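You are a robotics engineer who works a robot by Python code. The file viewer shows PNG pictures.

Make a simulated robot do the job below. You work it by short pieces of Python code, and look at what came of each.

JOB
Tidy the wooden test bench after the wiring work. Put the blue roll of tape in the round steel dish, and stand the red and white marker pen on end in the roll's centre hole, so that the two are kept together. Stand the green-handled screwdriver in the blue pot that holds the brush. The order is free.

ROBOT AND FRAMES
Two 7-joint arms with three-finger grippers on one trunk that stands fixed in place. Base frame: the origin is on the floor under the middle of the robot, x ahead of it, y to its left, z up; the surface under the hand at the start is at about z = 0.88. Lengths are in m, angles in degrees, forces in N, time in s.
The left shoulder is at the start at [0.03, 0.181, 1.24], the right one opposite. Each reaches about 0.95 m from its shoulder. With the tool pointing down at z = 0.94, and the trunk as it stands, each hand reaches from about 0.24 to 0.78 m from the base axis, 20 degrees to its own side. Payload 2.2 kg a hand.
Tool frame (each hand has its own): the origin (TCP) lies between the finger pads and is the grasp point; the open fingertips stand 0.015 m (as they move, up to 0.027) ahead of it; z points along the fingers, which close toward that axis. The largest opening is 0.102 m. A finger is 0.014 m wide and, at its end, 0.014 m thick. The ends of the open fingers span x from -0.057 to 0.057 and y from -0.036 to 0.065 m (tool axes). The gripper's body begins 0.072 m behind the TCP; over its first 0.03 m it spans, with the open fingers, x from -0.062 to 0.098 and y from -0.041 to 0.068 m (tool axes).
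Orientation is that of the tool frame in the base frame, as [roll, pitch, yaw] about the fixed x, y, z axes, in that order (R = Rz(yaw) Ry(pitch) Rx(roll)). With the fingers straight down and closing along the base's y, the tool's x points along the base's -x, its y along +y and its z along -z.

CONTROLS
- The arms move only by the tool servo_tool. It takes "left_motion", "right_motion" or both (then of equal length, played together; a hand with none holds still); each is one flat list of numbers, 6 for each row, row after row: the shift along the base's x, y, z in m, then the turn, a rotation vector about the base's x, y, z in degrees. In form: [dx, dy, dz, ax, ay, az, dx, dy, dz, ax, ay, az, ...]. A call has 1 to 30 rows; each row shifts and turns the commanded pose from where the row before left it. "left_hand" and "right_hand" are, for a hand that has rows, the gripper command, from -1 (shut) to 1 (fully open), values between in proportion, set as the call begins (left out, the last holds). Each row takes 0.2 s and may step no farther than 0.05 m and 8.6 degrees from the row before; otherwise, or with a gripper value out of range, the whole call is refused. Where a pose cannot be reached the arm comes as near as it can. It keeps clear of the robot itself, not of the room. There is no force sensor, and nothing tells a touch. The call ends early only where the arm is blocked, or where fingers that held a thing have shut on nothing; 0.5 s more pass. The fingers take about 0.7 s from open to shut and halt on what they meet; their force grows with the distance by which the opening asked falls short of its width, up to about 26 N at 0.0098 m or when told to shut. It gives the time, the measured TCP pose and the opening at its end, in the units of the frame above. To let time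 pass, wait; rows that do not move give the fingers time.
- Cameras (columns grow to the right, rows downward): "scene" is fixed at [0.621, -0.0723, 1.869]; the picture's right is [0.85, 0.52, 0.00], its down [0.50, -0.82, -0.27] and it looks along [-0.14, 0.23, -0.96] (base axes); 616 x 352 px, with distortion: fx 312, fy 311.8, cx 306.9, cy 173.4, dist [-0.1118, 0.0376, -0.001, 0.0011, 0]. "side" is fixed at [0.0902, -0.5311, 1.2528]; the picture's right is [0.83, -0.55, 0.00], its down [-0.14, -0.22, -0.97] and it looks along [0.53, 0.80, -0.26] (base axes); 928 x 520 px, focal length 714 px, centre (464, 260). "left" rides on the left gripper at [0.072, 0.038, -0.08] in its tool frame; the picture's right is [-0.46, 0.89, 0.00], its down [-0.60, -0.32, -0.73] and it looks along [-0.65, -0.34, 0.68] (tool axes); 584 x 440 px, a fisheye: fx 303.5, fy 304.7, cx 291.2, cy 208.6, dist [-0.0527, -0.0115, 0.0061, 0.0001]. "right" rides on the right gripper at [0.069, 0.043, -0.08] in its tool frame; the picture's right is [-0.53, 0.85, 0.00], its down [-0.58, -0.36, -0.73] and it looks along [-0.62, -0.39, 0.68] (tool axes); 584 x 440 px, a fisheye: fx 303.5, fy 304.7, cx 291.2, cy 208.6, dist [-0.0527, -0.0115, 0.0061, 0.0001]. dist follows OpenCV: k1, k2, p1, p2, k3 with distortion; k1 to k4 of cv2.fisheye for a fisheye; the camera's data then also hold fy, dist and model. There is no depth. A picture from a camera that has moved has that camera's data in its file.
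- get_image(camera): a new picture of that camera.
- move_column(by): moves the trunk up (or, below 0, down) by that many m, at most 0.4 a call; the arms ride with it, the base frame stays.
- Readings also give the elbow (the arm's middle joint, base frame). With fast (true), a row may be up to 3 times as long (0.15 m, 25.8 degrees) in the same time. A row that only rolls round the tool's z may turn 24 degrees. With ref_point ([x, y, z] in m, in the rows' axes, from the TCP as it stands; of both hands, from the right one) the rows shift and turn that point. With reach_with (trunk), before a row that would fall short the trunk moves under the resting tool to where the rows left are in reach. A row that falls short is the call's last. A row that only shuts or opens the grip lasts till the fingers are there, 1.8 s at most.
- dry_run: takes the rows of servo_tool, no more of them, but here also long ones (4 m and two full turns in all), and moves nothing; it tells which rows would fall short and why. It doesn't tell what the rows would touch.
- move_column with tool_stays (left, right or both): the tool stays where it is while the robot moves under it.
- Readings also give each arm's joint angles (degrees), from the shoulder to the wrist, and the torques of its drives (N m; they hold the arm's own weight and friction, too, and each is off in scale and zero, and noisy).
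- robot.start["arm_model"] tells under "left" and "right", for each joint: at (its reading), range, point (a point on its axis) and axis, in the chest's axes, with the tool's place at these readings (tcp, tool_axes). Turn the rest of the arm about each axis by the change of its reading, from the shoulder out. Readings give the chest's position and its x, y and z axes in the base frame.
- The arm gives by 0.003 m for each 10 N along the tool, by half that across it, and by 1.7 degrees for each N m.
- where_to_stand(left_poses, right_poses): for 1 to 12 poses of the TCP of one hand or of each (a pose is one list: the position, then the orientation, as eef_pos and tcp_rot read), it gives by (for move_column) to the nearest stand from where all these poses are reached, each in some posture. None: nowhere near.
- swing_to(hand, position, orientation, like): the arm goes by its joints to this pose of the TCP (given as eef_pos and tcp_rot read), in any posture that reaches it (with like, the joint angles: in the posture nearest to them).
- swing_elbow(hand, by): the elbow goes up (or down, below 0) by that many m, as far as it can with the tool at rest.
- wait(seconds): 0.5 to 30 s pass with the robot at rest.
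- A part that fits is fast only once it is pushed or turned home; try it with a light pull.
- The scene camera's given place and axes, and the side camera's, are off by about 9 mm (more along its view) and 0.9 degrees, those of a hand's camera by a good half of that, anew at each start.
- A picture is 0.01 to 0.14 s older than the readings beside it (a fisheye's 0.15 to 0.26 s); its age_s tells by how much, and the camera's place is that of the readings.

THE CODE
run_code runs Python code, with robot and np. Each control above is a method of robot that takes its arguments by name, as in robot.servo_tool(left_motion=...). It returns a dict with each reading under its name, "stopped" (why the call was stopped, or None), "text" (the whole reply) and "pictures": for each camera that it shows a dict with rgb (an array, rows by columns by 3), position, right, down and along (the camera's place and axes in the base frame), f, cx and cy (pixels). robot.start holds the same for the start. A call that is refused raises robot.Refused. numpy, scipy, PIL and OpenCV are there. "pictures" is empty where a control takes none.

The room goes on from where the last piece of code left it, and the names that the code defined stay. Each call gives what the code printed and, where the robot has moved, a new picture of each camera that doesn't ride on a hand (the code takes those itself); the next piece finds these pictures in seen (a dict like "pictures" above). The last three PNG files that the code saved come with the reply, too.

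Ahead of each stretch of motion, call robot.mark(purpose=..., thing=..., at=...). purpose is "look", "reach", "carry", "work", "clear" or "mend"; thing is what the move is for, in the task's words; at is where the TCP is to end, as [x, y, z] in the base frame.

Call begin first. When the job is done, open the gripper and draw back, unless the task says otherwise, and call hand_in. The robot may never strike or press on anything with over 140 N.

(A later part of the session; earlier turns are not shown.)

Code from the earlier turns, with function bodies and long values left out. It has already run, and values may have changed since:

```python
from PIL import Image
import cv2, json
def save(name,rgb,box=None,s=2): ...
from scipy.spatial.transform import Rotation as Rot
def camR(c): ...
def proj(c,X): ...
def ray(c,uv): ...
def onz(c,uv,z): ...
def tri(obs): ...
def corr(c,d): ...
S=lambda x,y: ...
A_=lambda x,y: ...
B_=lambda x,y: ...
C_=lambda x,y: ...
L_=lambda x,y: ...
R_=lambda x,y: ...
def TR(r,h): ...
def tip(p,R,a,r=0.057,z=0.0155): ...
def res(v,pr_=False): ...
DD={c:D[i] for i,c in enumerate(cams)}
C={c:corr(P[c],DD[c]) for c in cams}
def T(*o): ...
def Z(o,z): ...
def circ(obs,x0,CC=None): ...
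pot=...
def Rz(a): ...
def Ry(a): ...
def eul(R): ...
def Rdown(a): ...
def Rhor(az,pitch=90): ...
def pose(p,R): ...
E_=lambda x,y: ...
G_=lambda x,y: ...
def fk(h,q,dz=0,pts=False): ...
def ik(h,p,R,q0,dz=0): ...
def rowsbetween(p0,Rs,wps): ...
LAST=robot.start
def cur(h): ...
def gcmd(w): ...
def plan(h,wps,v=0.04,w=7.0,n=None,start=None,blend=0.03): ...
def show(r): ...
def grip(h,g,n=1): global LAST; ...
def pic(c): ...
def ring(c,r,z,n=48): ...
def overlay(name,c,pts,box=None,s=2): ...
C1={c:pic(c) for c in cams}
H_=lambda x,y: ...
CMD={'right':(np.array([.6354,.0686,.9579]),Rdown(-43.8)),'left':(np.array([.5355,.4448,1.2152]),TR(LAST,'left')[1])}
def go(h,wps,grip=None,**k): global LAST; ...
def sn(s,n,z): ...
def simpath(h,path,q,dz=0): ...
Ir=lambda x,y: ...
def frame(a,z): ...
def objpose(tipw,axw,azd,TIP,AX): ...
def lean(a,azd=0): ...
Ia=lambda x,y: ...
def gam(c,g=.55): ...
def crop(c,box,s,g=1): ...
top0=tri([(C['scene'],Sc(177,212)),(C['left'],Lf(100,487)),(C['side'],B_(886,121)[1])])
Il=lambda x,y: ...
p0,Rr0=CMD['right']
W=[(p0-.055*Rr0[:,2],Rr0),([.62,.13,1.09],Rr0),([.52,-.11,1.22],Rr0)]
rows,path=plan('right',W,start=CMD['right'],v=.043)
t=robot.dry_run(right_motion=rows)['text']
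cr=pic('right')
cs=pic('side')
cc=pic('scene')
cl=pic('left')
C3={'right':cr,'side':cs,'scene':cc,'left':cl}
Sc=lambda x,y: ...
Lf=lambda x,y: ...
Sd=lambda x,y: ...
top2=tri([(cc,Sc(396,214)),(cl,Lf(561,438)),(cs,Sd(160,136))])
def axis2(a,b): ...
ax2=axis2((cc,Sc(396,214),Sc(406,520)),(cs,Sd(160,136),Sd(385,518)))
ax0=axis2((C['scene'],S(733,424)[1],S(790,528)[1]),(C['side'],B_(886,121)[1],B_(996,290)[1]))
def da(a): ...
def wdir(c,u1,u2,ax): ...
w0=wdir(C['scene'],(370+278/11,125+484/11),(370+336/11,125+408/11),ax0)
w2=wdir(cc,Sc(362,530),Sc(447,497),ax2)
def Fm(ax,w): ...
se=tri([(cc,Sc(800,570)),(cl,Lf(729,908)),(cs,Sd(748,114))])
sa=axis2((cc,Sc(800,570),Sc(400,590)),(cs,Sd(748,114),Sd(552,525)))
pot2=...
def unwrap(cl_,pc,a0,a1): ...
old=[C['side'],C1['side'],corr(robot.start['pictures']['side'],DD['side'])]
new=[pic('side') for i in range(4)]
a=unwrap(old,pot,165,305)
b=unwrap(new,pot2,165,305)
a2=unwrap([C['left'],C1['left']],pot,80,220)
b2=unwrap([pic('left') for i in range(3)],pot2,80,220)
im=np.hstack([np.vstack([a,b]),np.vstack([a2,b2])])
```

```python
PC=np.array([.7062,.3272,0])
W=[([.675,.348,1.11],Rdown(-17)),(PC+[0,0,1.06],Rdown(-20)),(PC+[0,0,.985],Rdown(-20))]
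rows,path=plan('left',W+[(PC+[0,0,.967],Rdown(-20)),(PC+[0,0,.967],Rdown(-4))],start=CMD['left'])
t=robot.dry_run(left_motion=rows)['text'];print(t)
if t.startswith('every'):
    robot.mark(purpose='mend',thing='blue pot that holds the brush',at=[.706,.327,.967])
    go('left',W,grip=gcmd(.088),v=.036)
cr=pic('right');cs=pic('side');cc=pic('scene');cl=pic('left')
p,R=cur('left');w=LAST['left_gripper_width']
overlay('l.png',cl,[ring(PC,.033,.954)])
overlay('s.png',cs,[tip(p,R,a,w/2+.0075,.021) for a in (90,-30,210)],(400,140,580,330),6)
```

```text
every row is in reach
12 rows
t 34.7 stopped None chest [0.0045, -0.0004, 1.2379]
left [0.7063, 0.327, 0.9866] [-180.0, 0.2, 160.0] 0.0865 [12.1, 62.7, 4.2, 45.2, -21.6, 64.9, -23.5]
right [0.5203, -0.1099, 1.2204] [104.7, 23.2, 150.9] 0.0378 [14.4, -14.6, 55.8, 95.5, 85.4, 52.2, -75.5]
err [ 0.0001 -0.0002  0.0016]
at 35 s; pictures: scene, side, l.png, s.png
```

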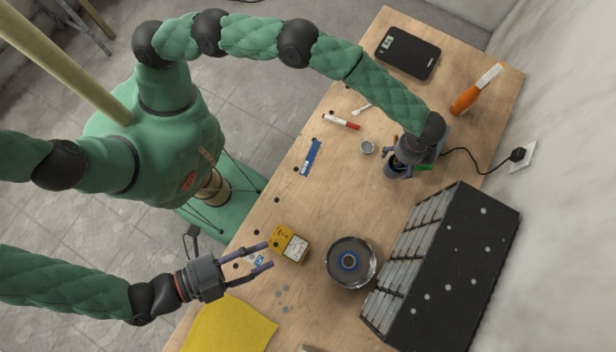

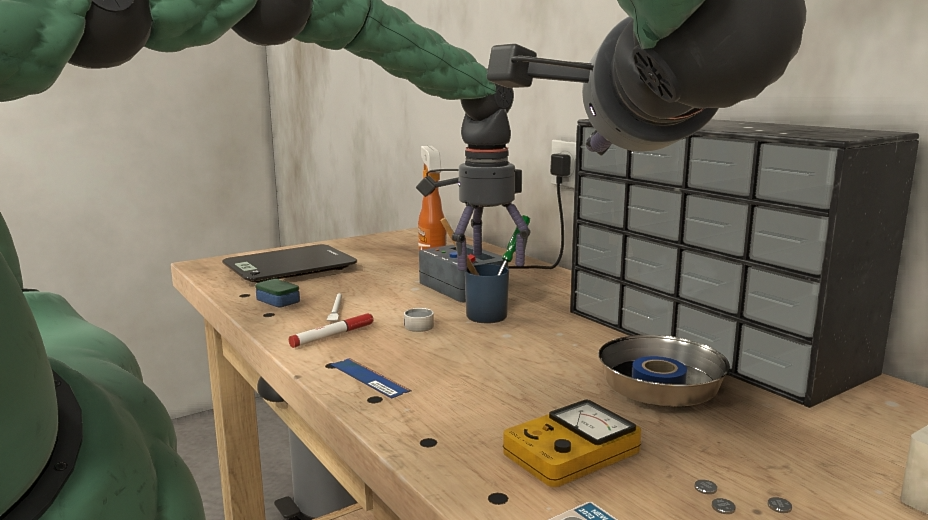

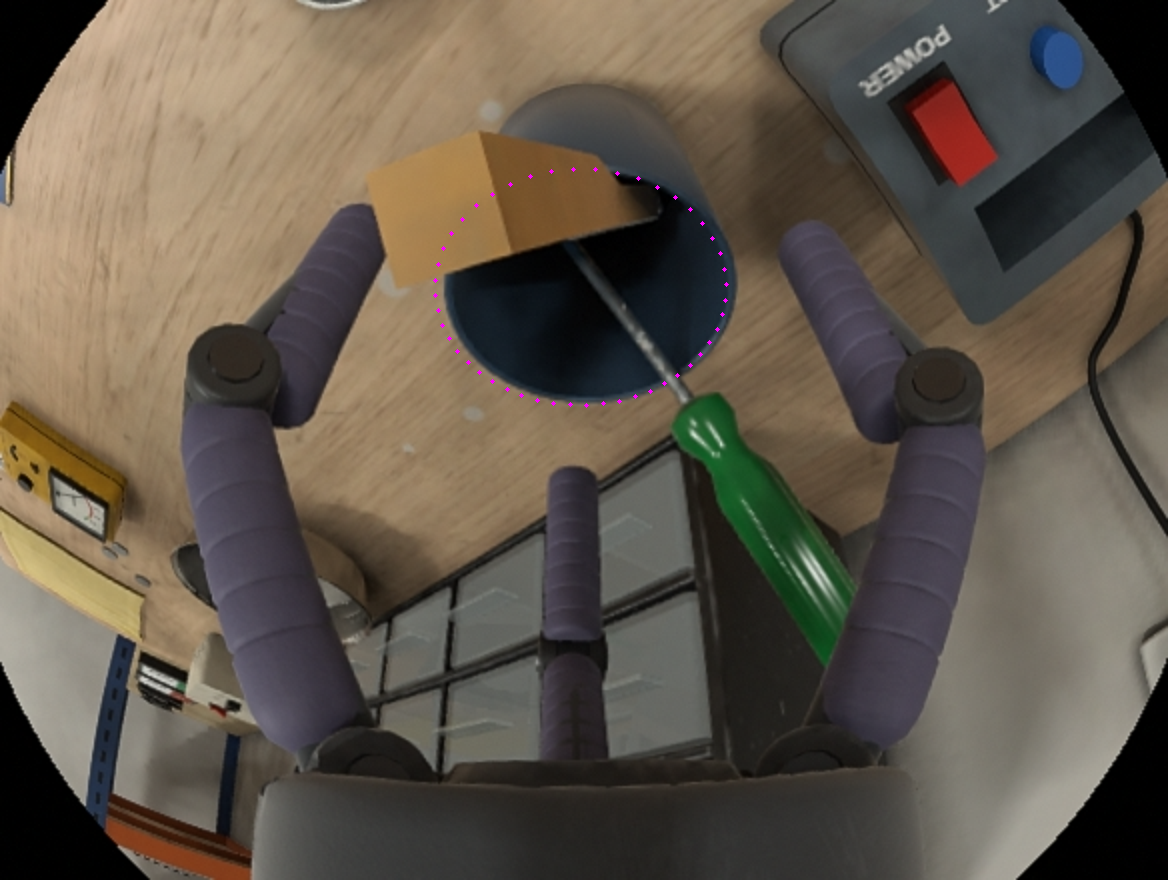

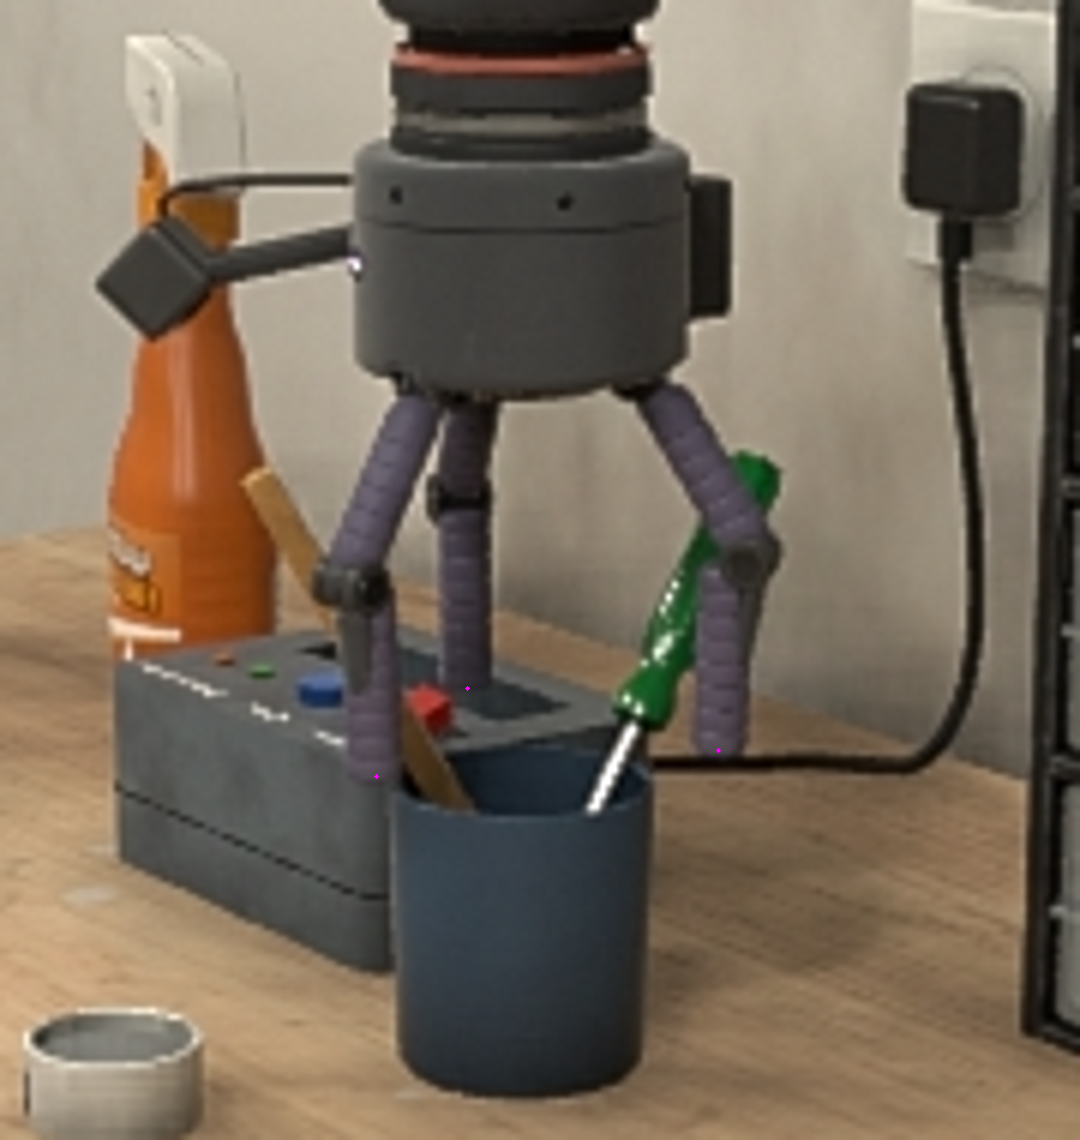

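```python
PC=np.array([.7075,.3285,0])
go('left',[(PC+[0,0,.9665],Rdown(-20))],n=2)
grip('left',gcmd(.0615))
if .06<LAST['left_gripper_width']<.069:
    go('left',[(PC+[.002,0,.9668],Rdown(-4))],w=5)
cr=pic('right');cs=pic('side');cc=pic('scene');cl=pic('left')
overlay('l.png',cl,[])
overlay('s.png',cs,[],(400,140,580,330),6)
```

```text
2 rows
t 35.6 stopped None chest [0.0046, -0.0003, 1.2379]
left [0.7077, 0.3294, 0.9668] [-179.9, 0.1, 160.0] 0.0865 [12.7, 64.2, 4.5, 44.4, -21.8, 63.7, -23.6]
right [0.5204, -0.1098, 1.2204] [104.7, 23.2, 150.9] 0.0378 [14.4, -14.6, 55.8, 95.5, 85.4, 52.2, -75.5]
err [0.0002 0.0009 0.0003]
t 36.6 stopped None chest [0.0044, -0.0004, 1.2379]
left [0.7065, 0.3276, 0.9687] [179.9, 0.1, 160.0] 0.0642 [12.6, 64.1, 4.5, 44.5, -21.9, 63.7, -23.4]
right [0.5193, -0.1102, 1.2194] [104.7, 23.2, 150.9] 0.0378 [14.4, -14.6, 55.8, 95.4, 85.4, 52.2, -75.5]
6 rows
t 38.2 stopped None chest [0.0043, -0.0006, 1.2379]
left [0.7094, 0.327, 0.9695] [179.8, -0.1, 175.6] 0.0642 [12.5, 64.6, 4.8, 43.2, -22.0, 64.4, -7.9]
right [0.5193, -0.1103, 1.2194] [104.6, 23.2, 151.0] 0.0378 [14.4, -14.5, 55.8, 95.4, 85.4, 52.2, -75.4]
err [-0.0001 -0.0015  0.0027]
at 38 s; pictures: scene, side, l.png, s.png
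```

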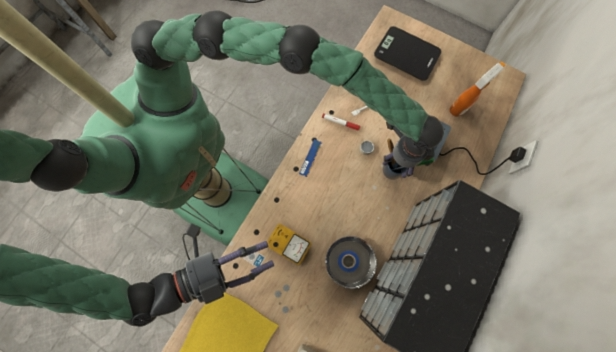

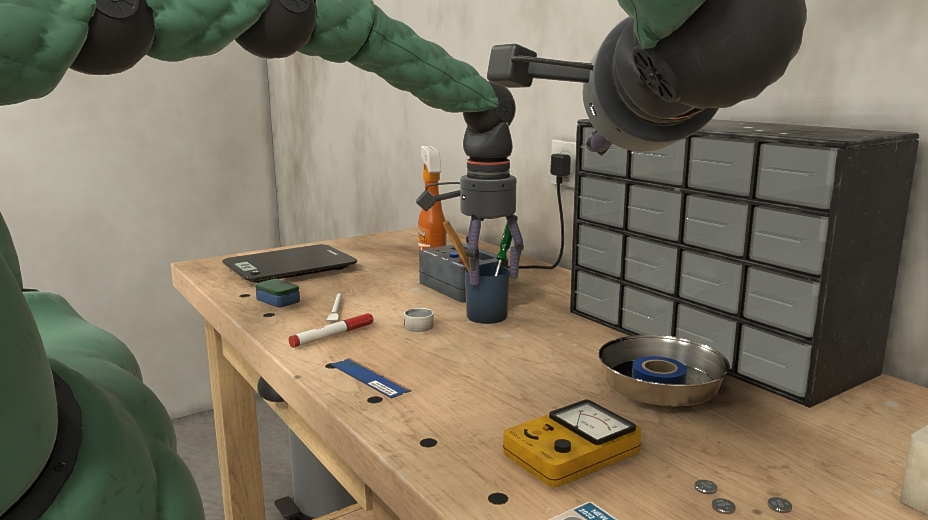

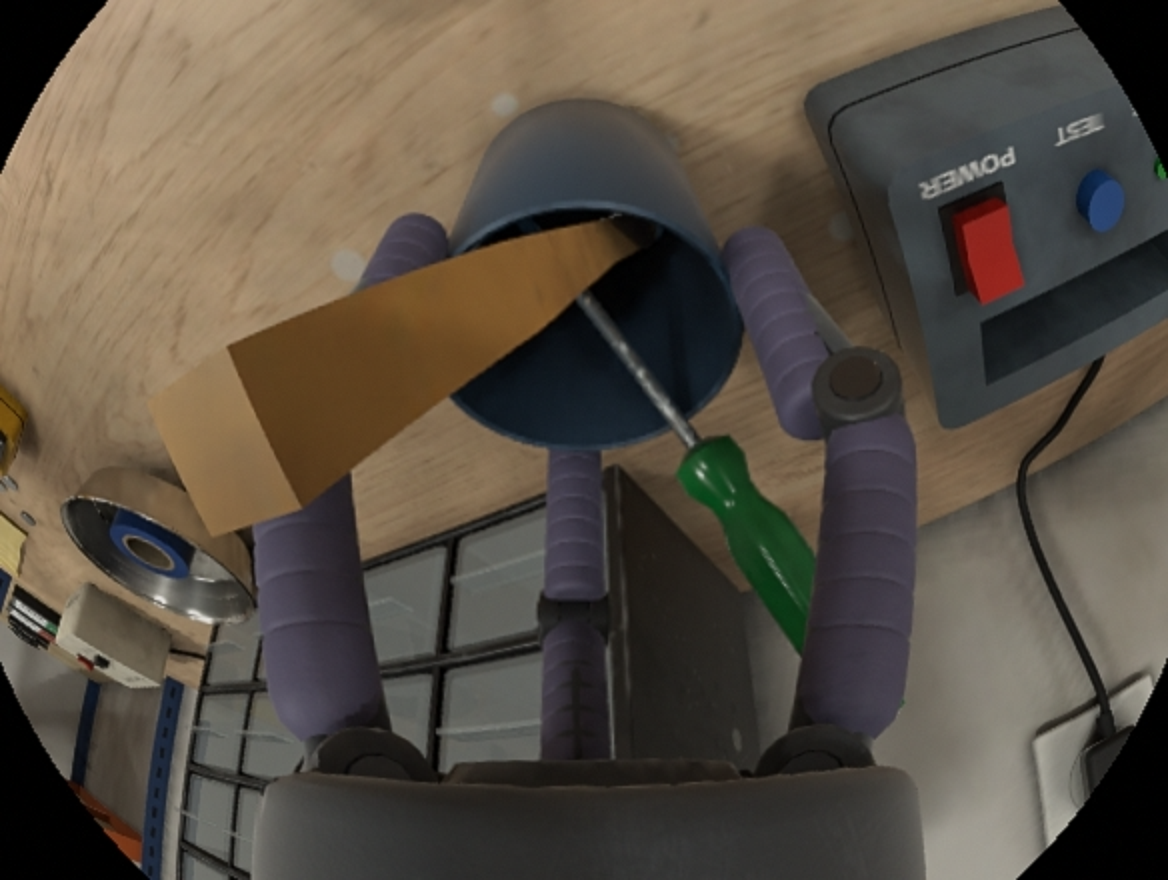

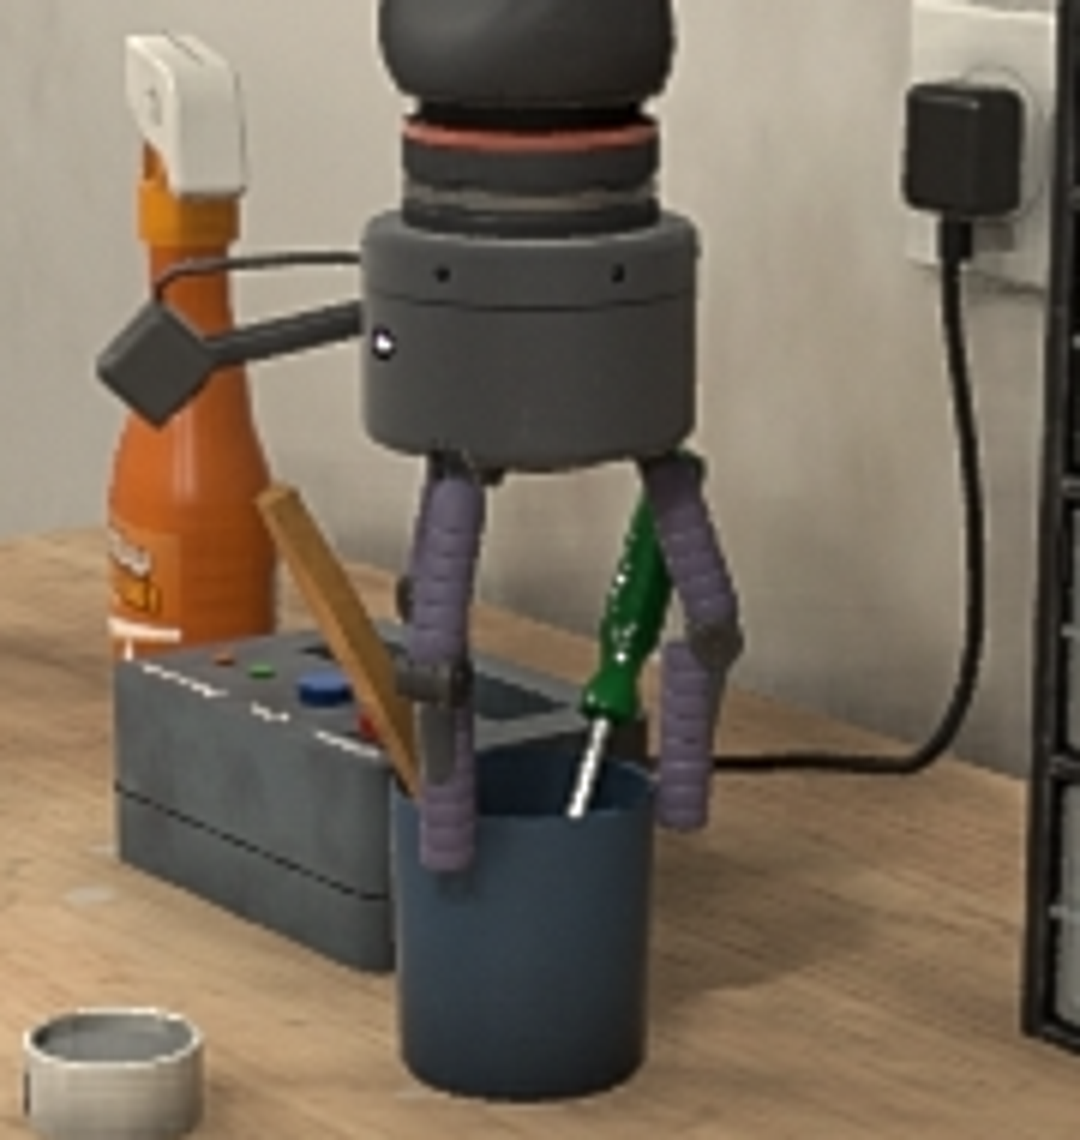

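```python
robot.mark(purpose='clear',thing='blue pot that holds the brush',at=[.7095,.3285,1.075])
grip('left',gcmd(.082))
go('left',[(PC+[.002,0,1.075],Rdown(-4))],v=.04)
M0=np.array([.4122,.3792,0]);a=np.radians(9.4);MU=np.array([np.cos(a),np.sin(a),0]);MN=np.array([np.sin(a),-np.cos(a),0])
def mn(s,n,z): return M0+s*MU+n*MN+[0,0,z]
Rm=Rdown(-50.6)
robot.mark(purpose='reach',thing='red and white marker pen',at=mn(.099,-.0053,.908).tolist())
go('left',[([.62,.365,1.082],Rdown(-22)),([.53,.396,1.03],Rdown(-45)),(mn(.099,-.0053,.95),Rm)],grip=gcmd(.057),v=.036)
cr=pic('right');cs=pic('side');cc=pic('scene');cl=pic('left');cl1=cl
overlay('l.png',cl,[[mn(s,0,.8882) for s in np.arange(0,.135,.0133)]])
overlay('s.png',cs,[],(260,200,560,380),4)
Image.fromarray(crop(cc,(360,115,450,200),11,.6)).save('a.png')
```

```text
t 38.9 stopped None chest [0.0045, -0.0004, 1.2379]
left [0.7083, 0.3266, 0.9681] [179.8, -0.3, 176.1] 0.0809 [12.5, 64.8, 4.7, 43.1, -22.0, 64.5, -7.4]
right [0.5194, -0.1101, 1.2195] [104.6, 23.2, 151.0] 0.0378 [14.4, -14.6, 55.8, 95.5, 85.4, 52.2, -75.4]
5 rows
t 40.5 stopped None chest [0.0045, -0.0004, 1.2379]
left [0.709, 0.3281, 1.0771] [179.8, -0.2, 176.1] 0.0809 [9.5, 58.0, 1.9, 43.9, -20.8, 73.7, -7.9]
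right [0.5194, -0.1101, 1.2194] [104.6, 23.2, 151.0] 0.0378 [14.4, -14.5, 55.8, 95.4, 85.4, 52.2, -75.4]
err [-0.0005 -0.0004  0.0021]
11 rows
t 43.5 stopped None chest [0.0045, 0.0003, 1.2388]
left [0.5072, 0.3999, 0.9522] [179.8, 0.1, 129.6] 0.0547 [25.4, 29.6, 21.6, 86.4, -30.4, 37.2, -52.3]
right [0.5193, -0.1097, 1.2195] [104.6, 23.2, 151.0] 0.0378 [14.4, -14.4, 55.8, 95.3, 85.4, 52.2, -75.4]
err [-0.0018 -0.0007  0.0022]
at 43 s; pictures: scene, side, l.png, s.png, a.png
```

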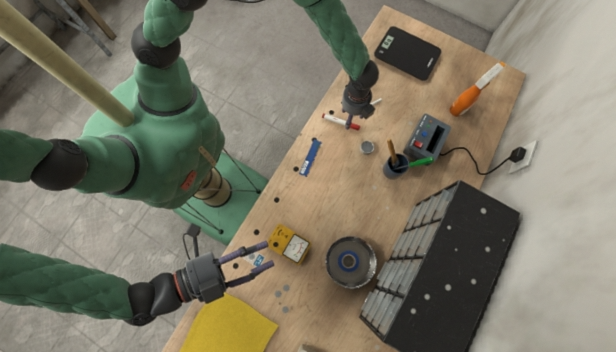

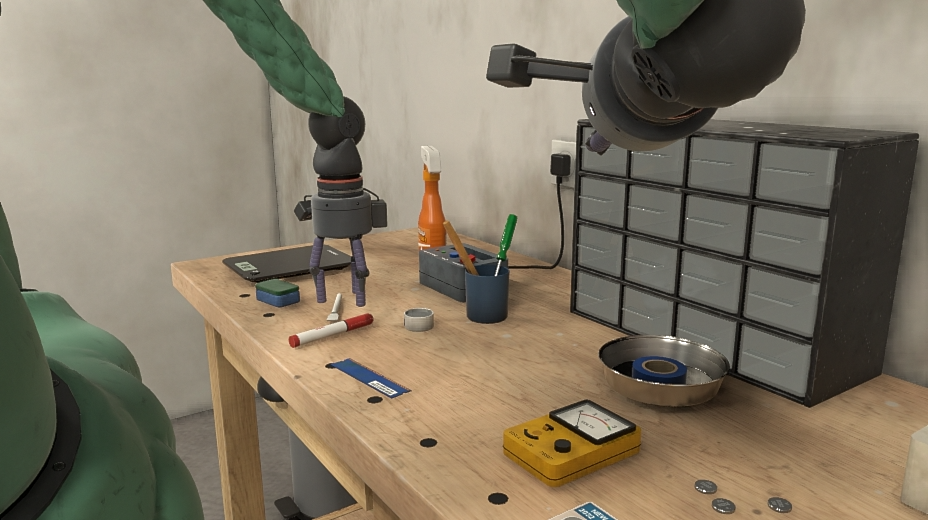

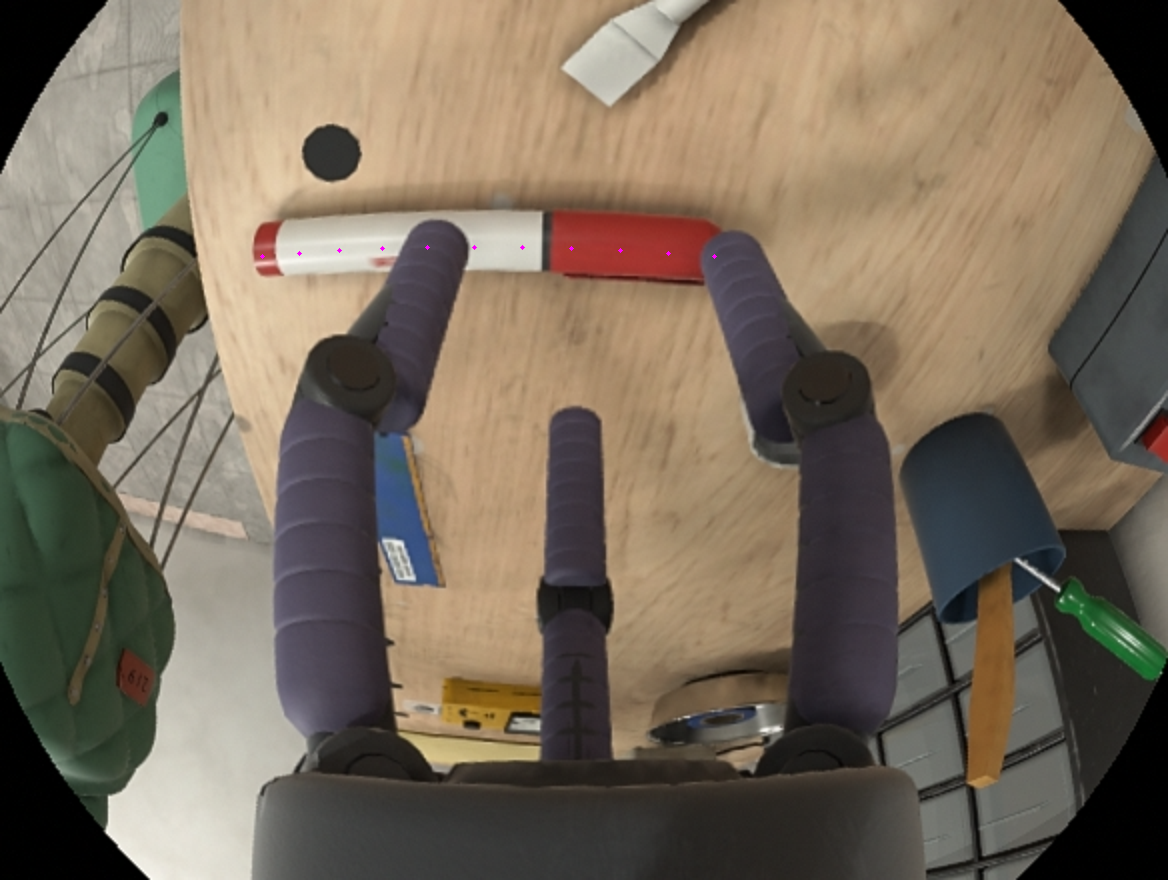

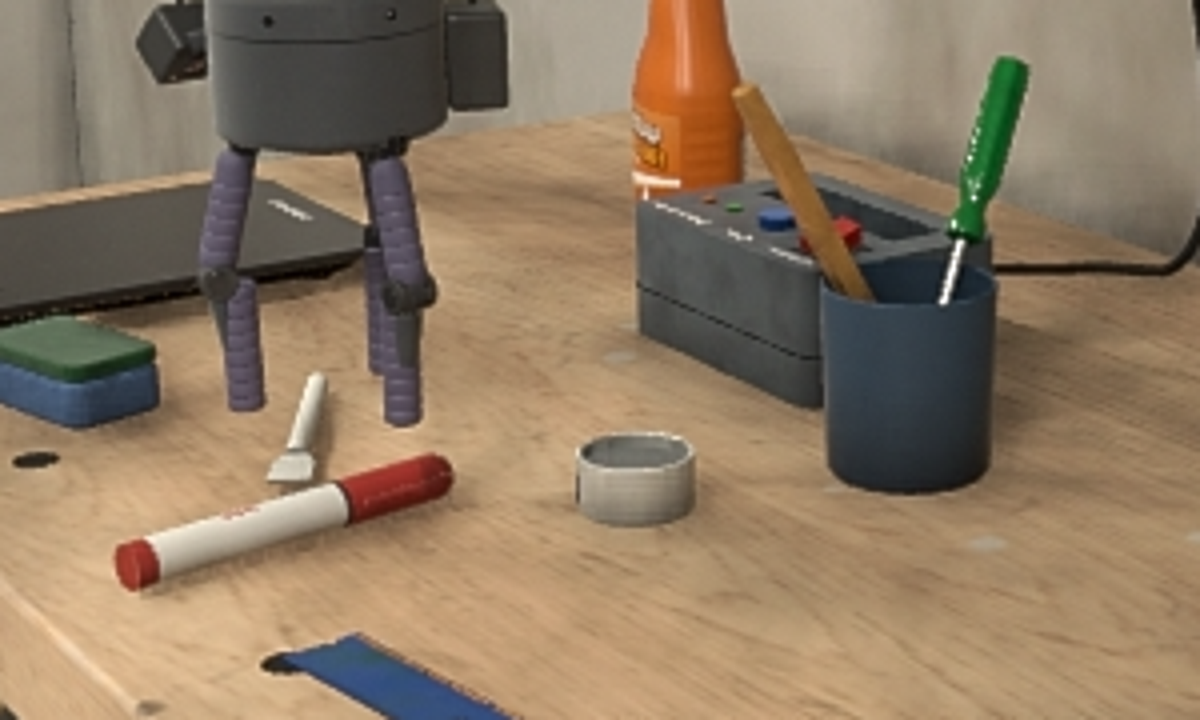

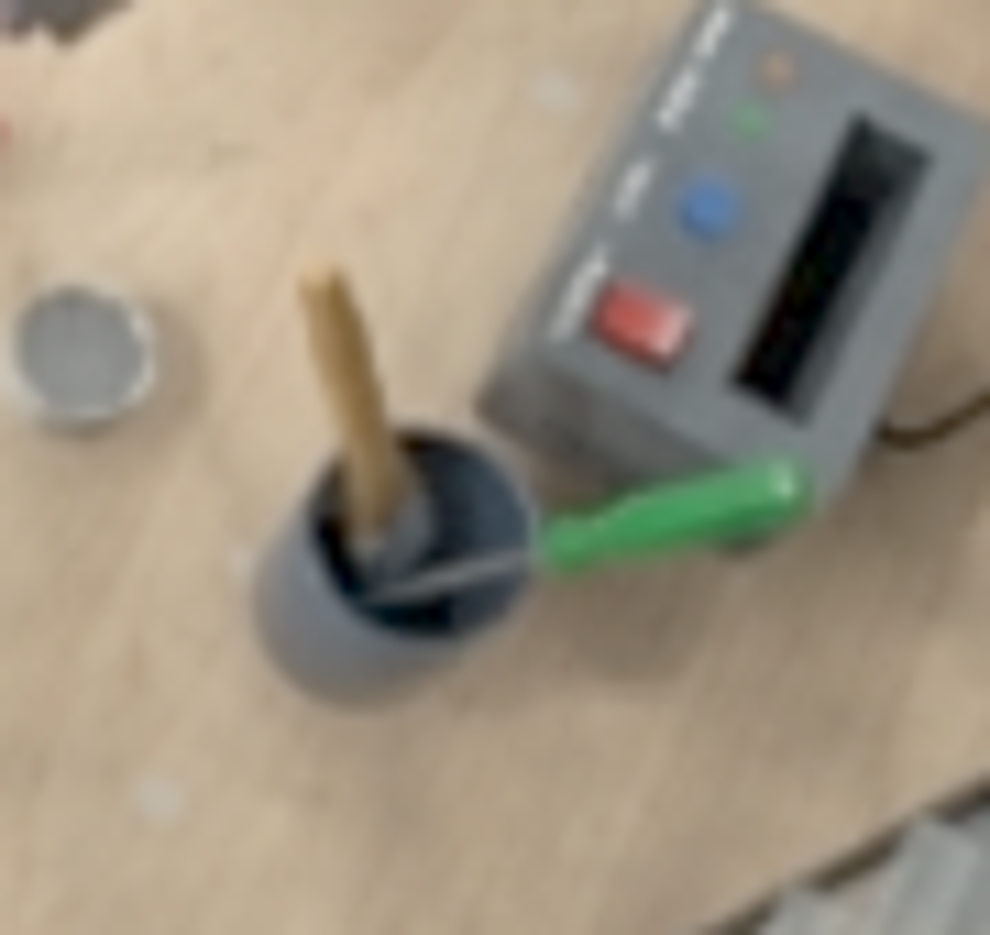

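```python
go('left',[(mn(.080,-.007,.9068),Rm)],v=.016)
cl=pic('left');m=cl['rgb'].astype(int);red=(m[...,0]>120)&(m[...,1]<60)&(m[...,2]<60)
ys,xs=np.nonzero(red[:260,150:430]);print(len(ys),np.median(ys),proj(cl,mn(.11,-.0017,.8877)))
overlay('a.png',cl,[])
if len(ys)>500 and abs(np.median(ys)-proj(cl,mn(.11,-.0017,.8877))[0,1])<10:
    grip('left',gcmd(.017))
cr=pic('right');cs=pic('side');cc=pic('scene');cl=pic('left');cl2=cl
overlay('l.png',cl,[])
overlay('s.png',cs,[],(270,260,400,370),8)
```

```text
5 rows
t 45.0 stopped None chest [0.0045, 0.0003, 1.2388]
left [0.4904, 0.3989, 0.9085] [179.8, 0.1, 129.6] 0.0547 [27.6, 31.6, 24.6, 86.6, -34.5, 31.9, -49.4]
right [0.5189, -0.1099, 1.2214] [104.6, 23.2, 151.0] 0.0378 [14.4, -14.4, 55.8, 95.3, 85.4, 52.2, -75.4]
err [ 0.0004 -0.0003  0.0017]
1514 179.0 [[363.52194314 179.50659754]]
t 45.9 stopped None chest [0.0045, 0.0003, 1.2388]
left [0.4905, 0.3989, 0.9086] [179.9, 0.1, 129.2] 0.0232 [27.6, 31.7, 24.5, 86.6, -34.4, 32.0, -49.9]
right [0.5189, -0.1099, 1.2214] [104.6, 23.2, 151.0] 0.0378 [14.4, -14.4, 55.8, 95.3, 85.4, 52.2, -75.4]
at 46 s; pictures: scene, side, a.png, l.png, s.png
```

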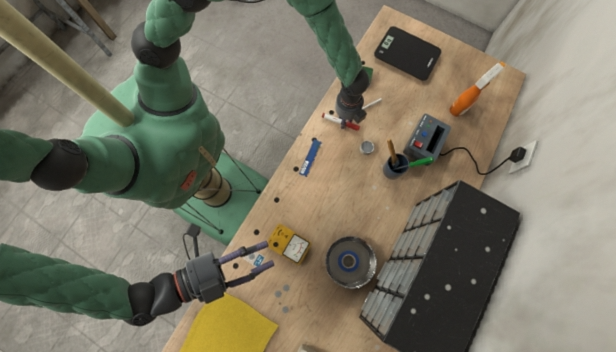

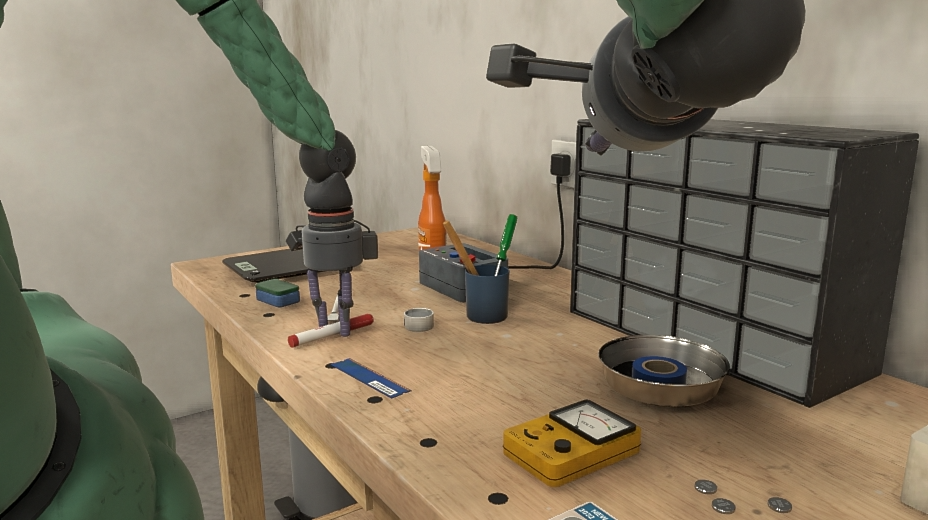

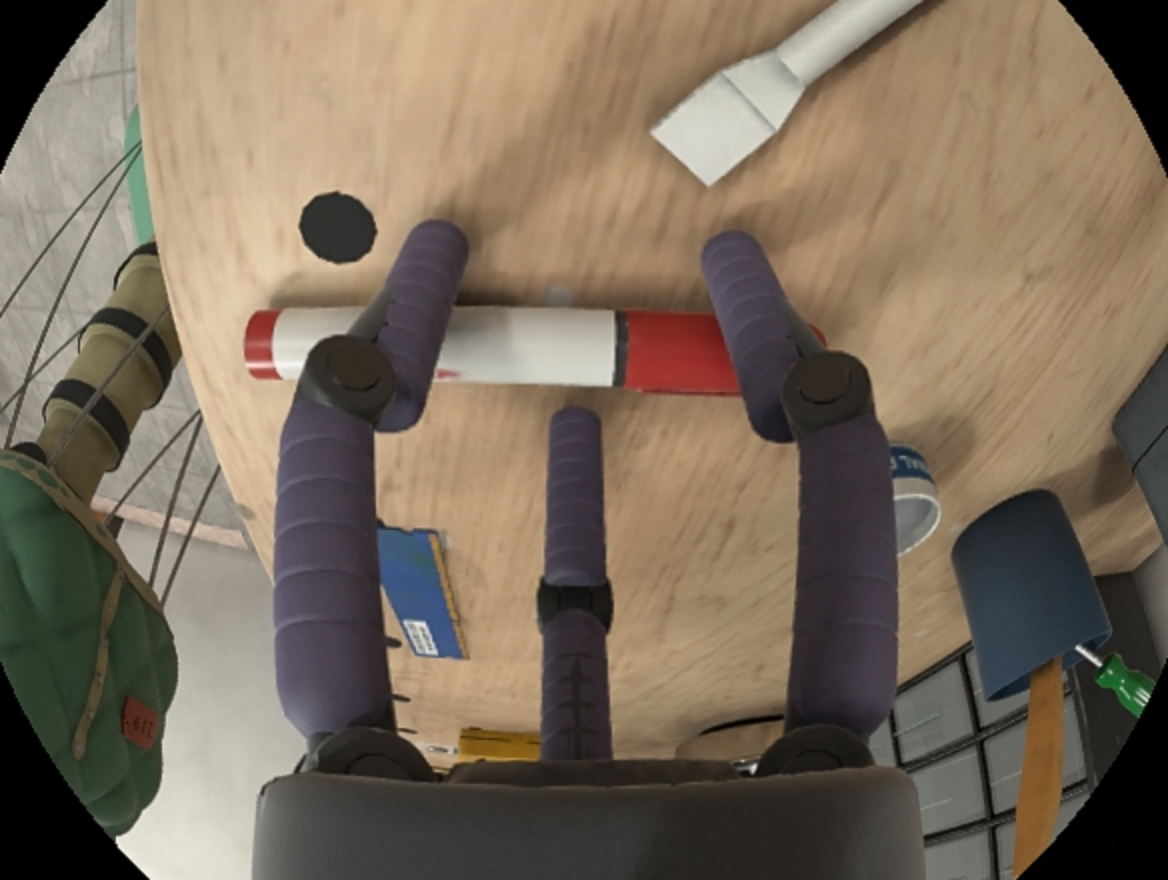

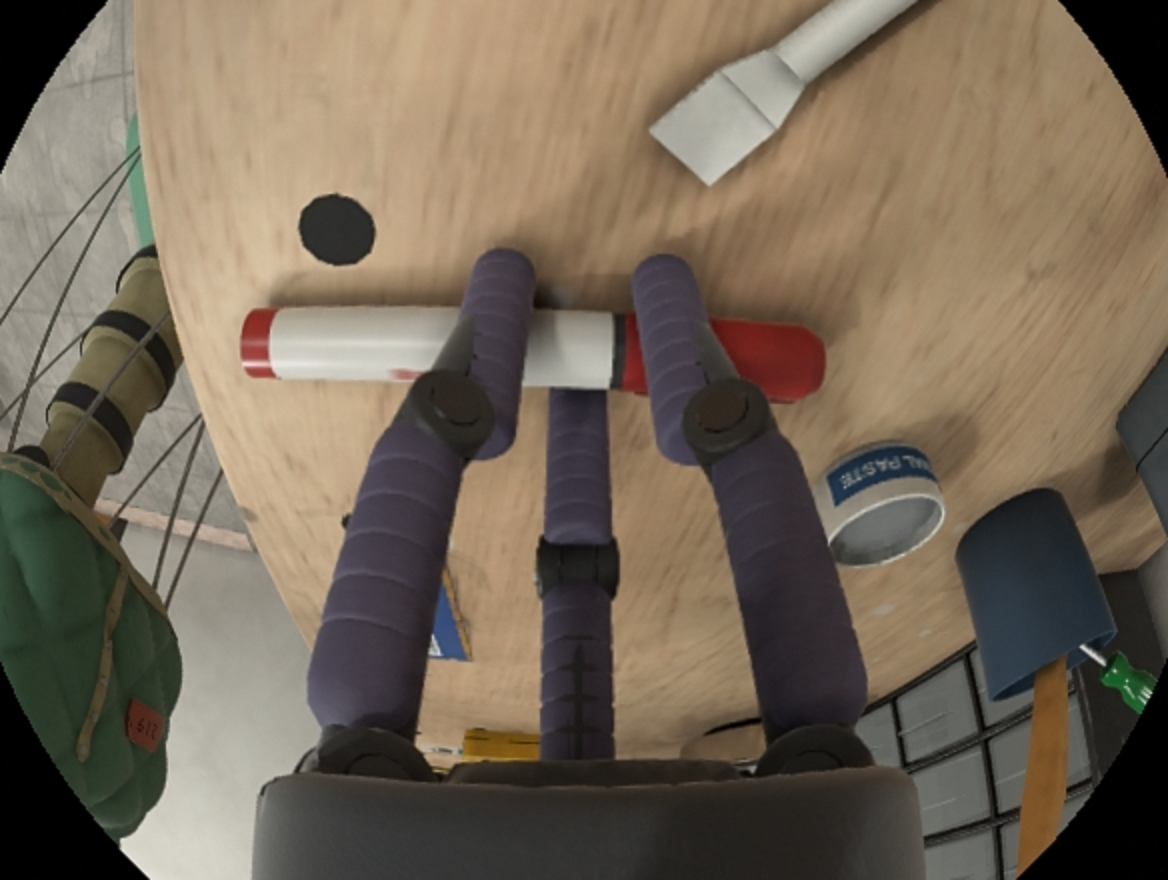

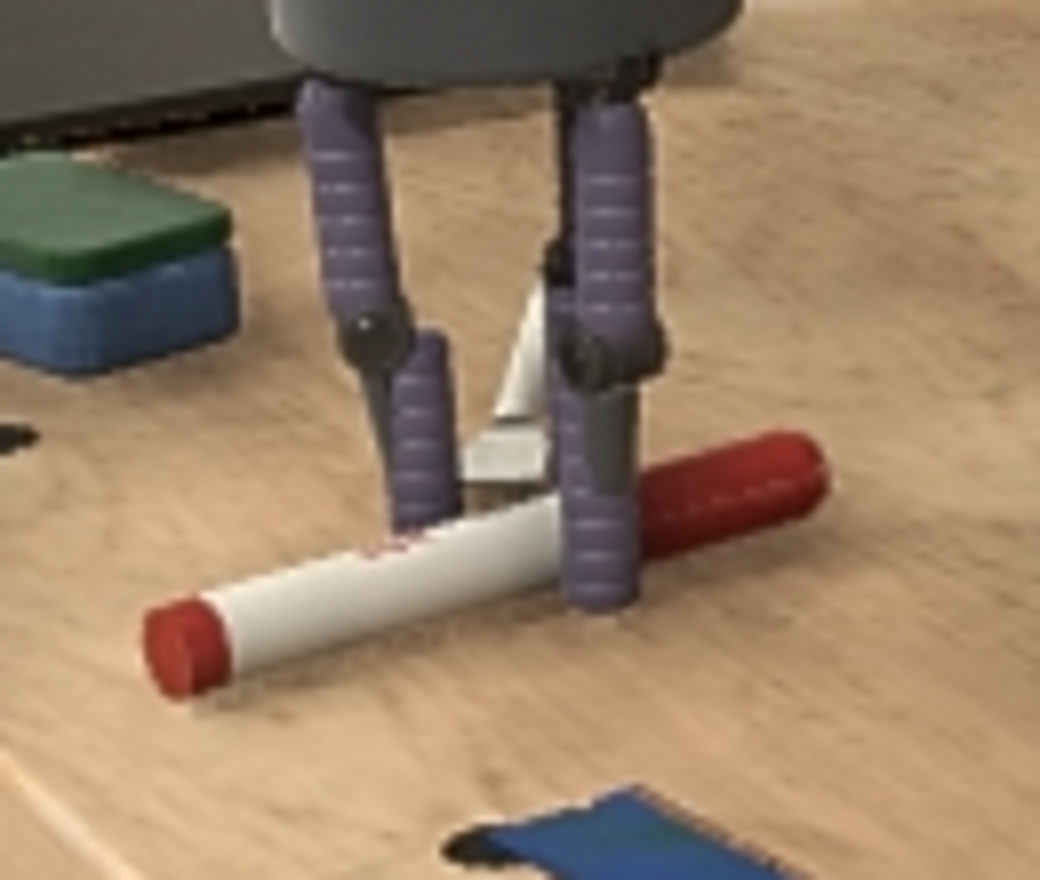

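```python
p,R=cur('left');zc=.8880
def mid(c,u1,u2,z):
    d=ray(c,np.array(u1)/2)+ray(c,np.array(u2)/2);return c['position']+d*(z-c['position'][2])/d[2]
a1=mid(cl,(280,307),(277,378),zc);a2=mid(cl,(612,311),(610,390),zc);print(a1,a2)
print('dia',np.arccos(ray(cl,(306,155.5))@ray(cl,(305,195)))*np.linalg.norm(a2-cl['position']))
u=(a2-a1)/np.linalg.norm(a2-a1);print(np.degrees(np.arctan2(u[1],u[0])))
b=mid(cl,(253,308),(250,376),zc);print(b,onz(cs,(270+166/8,260+654/8),zc))
BUT=R.T@(b-p);MAX=R.T@u;print(BUT,MAX)
Q=lambda x,y:('side',(490+x/5,240+y/5));Z_=lambda x,y:('scene',(280+x/10,190+y/10))
hole=circ([Q(775,630),Q(926,638),Q(850,605),Q(850,661),Z_(631,714),Z_(744,714),Z_(687,656),Z_(687,771)],[.72,0,.913,.0168],{'side':cs,'scene':cc})
overlay('s.png',cs,[ring(hole,hole[3],hole[2],16)],(590,320,740,420),7)
for AZ in [-25,-40]:
    pre=objpose([hole[0],hole[1],.94],[0,0,1],AZ,BUT,MAX);fin=objpose([hole[0],hole[1],.894],[0,0,1],AZ,BUT,MAX)
    p0=CMD['left'][0]
    W=[(p0+[.002,-.004,.05],Rm),([.53,.32,1.03],Rhor(-5,25)),([.63,.13,1.06],Rhor(AZ+5,68)),pre]
    rows,path=plan('left',W+[fin],start=CMD['left'],v=.038,w=6.5)
    print(AZ,len(path),robot.dry_run(left_motion=rows)['text'])
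    simpath('left',path,LAST['left_joint angles'])
```

```text
[0.41871039 0.38461175 0.888     ] [0.49516554 0.39541782 0.888     ]
dia 0.017028204259365045
8.044823810019164
[0.41102985 0.38372458 0.888     ] [0.41052108 0.37803508 0.888     ]
[ 0.03850325 -0.07121199  0.02040857] [-0.51735689  0.85576638  0.00239656]
[ 0.718  -0.0038  0.912   0.0171] 0.19
-25 21 every row is in reach
[0.49  0.399 0.921] [ 27.  30.  24.  87. -34.  33. -50.] 0.0 wrist [0.49 0.4  1.15]
[0.491 0.396 0.95 ] [ 26.  28.  23.  89. -32.  36. -51.] 0.0 wrist [0.49 0.4  1.18]
[0.495 0.389 0.975] [ 25.  23.  23.  93. -32.  32. -53.] 0.0 wrist [0.47 0.39 1.2 ]
[0.502 0.375 0.995] [ 24.  19.  24.  96. -32.  27. -54.] 0.0 wrist [0.46 0.37 1.22]
[0.511 0.357 1.011] [ 22.  16.  26.  99. -34.  21. -54.] 0.0 wrist [0.45 0.36 1.23]
[0.521 0.337 1.023] [ 20.  12.  28. 101. -37.  15. -52.] 0.0 wrist [0.44 0.34 1.24]
[0.532 0.317 1.031] [ 19.   9.  33. 101. -42.  10. -49.] 0.0 wrist [0.43 0.33 1.24]
[0.543 0.295 1.038] [ 18.   3.  42.  98. -45.   4. -47.] 0.0 wrist [0.42 0.31 1.23]
[0.555 0.272 1.044] [ 16.  -3.  53.  92. -44.  -1. -48.] 0.0 wrist [0.41 0.3  1.23]
[0.568 0.246 1.049] [ 15.  -7.  62.  87. -40.  -6. -52.] 0.0 wrist [0.41 0.28 1.22]
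[0.582 0.219 1.053] [ 13.  -9.  68.  83. -36. -12. -56.] 0.0 wrist [0.41 0.26 1.2 ]
[0.597 0.191 1.057] [ 11.  -8.  72.  80. -33. -19. -59.] 0.0 wrist [0.41 0.24 1.19]
[0.612 0.163 1.059] [  9.  -6.  75.  77. -31. -26. -62.] 0.0 wrist [0.42 0.22 1.17]
[0.627 0.135 1.06 ] [  8.  -2.  77.  73. -30. -32. -64.] 0.0 wrist [0.43 0.2  1.15]
[0.645 0.104 1.058] [  5.   4.  79.  67. -29. -38. -65.] 0.0 wrist [0.44 0.18 1.13]
[0.663 0.073 1.053] [  3.  10.  79.  62. -27. -43. -65.] 0.0 wrist [0.45 0.16 1.11]
[0.681 0.042 1.045] [  1.  18.  78.  55. -26. -47. -66.] 0.0 wrist [0.47 0.13 1.08]
[0.697 0.015 1.032] [ -0.  28.  76.  48. -27. -53. -65.] 0.0 wrist [0.49 0.11 1.05]
[0.701 0.008 1.009] [  1.  36.  74.  43. -29. -58. -65.] 0.0 wrist [0.49 0.1  1.01]
[0.701 0.008 0.986] [  2.  41.  73.  41. -30. -59. -65.] 0.0 wrist [0.49 0.1  0.99]
[0.701 0.008 0.975] [  2.  43.  73.  39. -30. -60. -65.] 0.0 wrist [0.49 0.1  0.98]
-40 22 every row is in reach
[0.49  0.399 0.921] [ 27.  30.  24.  87. -34.  33. -50.] 0.0 wrist [0.49 0.4  1.15]
[0.491 0.396 0.95 ] [ 26.  28.  23.  89. -32.  36. -51.] 0.0 wrist [0.49 0.4  1.18]
[0.495 0.389 0.975] [ 25.  23.  23.  93. -32.  32. -53.] 0.0 wrist [0.47 0.39 1.2 ]
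[0.502 0.375 0.995] [ 24.  19.  24.  96. -32.  27. -54.] 0.0 wrist [0.46 0.37 1.22]
[0.512 0.356 1.011] [ 22.  16.  26.  99. -34.  21. -54.] 0.0 wrist [0.45 0.36 1.23]
[0.522 0.336 1.023] [ 20.  12.  28. 101. -37.  15. -52.] 0.0 wrist [0.44 0.34 1.24]
[0.532 0.317 1.031] [ 19.   9.  32. 101. -41.  10. -50.] 0.0 wrist [0.43 0.33 1.24]
[0.541 0.297 1.037] [ 18.  12.  27. 106. -40.   3. -53.] 0.0 wrist [0.42 0.32 1.23]
[0.552 0.277 1.042] [ 18.  15.  22. 111. -44.  -4. -51.] 0.0 wrist [0.42 0.31 1.23]
[0.563 0.256 1.047] [ 18.  16.  22. 111. -47. -11. -51.] 0.0 wrist [0.42 0.3  1.22]
[0.574 0.233 1.051] [ 17.  17.  23. 111. -48. -17. -52.] 0.0 wrist [0.42 0.3  1.21]
[0.586 0.21  1.055] [ 16.  19.  24. 110. -49. -23. -53.] 0.0 wrist [0.42 0.29 1.2 ]
[0.599 0.186 1.057] [ 15.  21.  25. 108. -50. -29. -55.] 0.0 wrist [0.43 0.28 1.18]
[0.612 0.161 1.059] [ 14.  24.  26. 106. -51. -35. -56.] 0.0 wrist [0.44 0.27 1.17]
[0.627 0.136 1.06 ] [ 13.  28.  27. 103. -53. -40. -57.] 0.0 wrist [0.45 0.25 1.15]
[0.645 0.106 1.058] [ 11.  32.  28.  99. -52. -46. -59.] 0.0 wrist [0.47 0.23 1.13]
[0.664 0.076 1.053] [  9.  37.  28.  94. -50. -50. -59.] 0.0 wrist [0.48 0.21 1.11]
[0.683 0.046 1.045] [  7.  43.  28.  88. -48. -54. -59.] 0.0 wrist [0.5  0.18 1.08]
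[0.7   0.019 1.032] [  6.  50.  27.  82. -48. -59. -59.] 0.0 wrist [0.52 0.16 1.05]
[0.705 0.012 1.009] [  7.  56.  27.  77. -50. -64. -59.] 0.0 wrist [0.53 0.16 1.01]
[0.705 0.012 0.986] [  7.  60.  27.  74. -51. -64. -59.] 0.0 wrist [0.53 0.16 0.99]
[0.705 0.012 0.975] [  8.  61.  27.  73. -51. -65. -59.] 0.0 wrist [0.53 0.16 0.98]
at 46 s; pictures: scene, side, s.png
```

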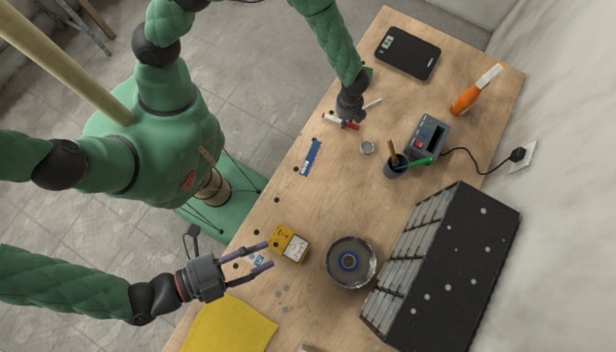

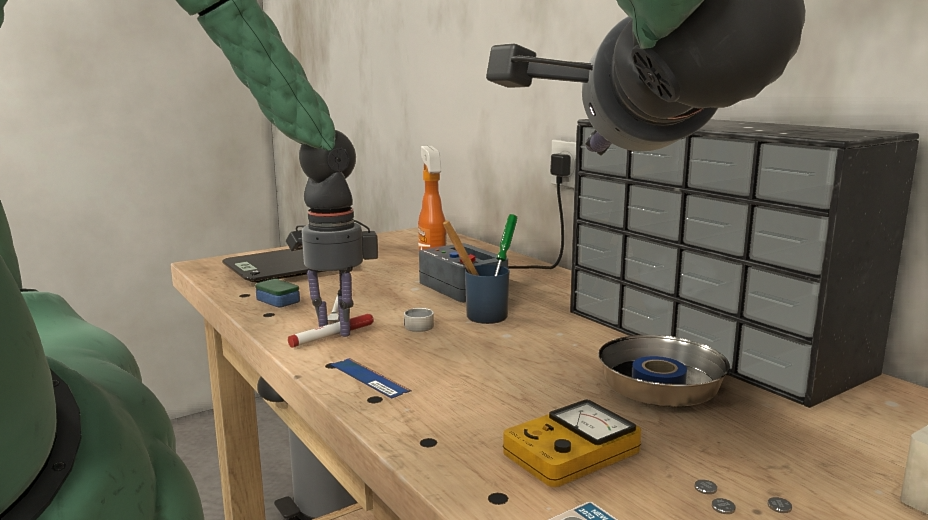

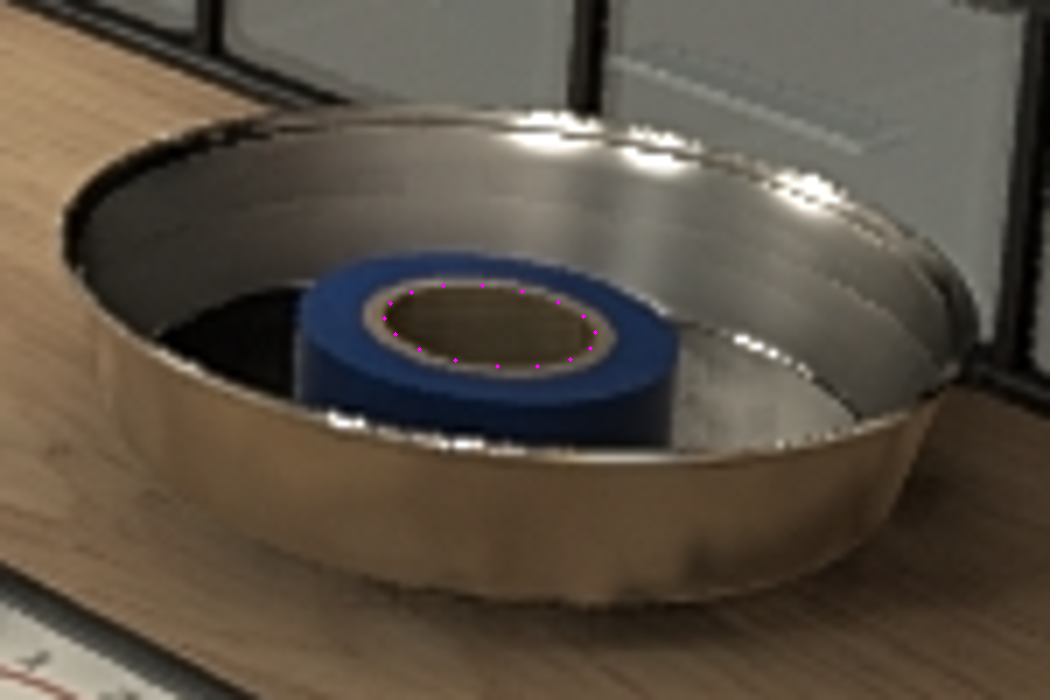

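```python
AZ=-35
pre=objpose([hole[0]+.001,hole[1]+.001,.928],[0,0,1],AZ,BUT,MAX);fin=objpose([hole[0],hole[1],.893],[0,0,1],AZ,BUT,MAX)
W=[(p0+[.002,-.004,.05],Rm),([.527,.32,1.025],Rhor(-5,25)),([.63,.13,1.05],Rhor(AZ+7,68)),pre]
rows,path=plan('left',W,start=CMD['left'],v=.036,w=6)
t=robot.dry_run(left_motion=rows+[0,0,-.036,0,0,0])['text'];print(t)
if t.startswith('every'):
    robot.mark(purpose='carry',thing='red and white marker pen',at=fin[0].tolist())
    go('left',W,v=.036,w=6)
cr=pic('right');cs=pic('side');cc=pic('scene');cl=pic('left')
p,R=cur('left');pts=[p+R@BUT,p+R@(BUT+.134*MAX),ring(hole,hole[3],hole[2],16)]
overlay('l.png',cl,pts)
overlay('s.png',cs,pts,(570,220,750,420),6)
overlay('r.png',cr,pts,(90,60,260,200),7)
```

```text
every row is in reach
21 rows
t 50.7 stopped None chest [0.0034, -0.0002, 1.2384]
left [0.7036, 0.0097, 1.011] [90.0, 31.1, 54.7] 0.0232 [4.9, 42.1, 57.6, 55.0, -45.0, -59.8, -57.7]
right [0.519, -0.11, 1.2211] [104.6, 23.2, 150.8] 0.0378 [14.4, -14.6, 55.7, 95.4, 85.3, 52.2, -75.3]
err [-0.0007 -0.0025  0.0022]
at 51 s; pictures: scene, side, l.png, s.png, r.png
```

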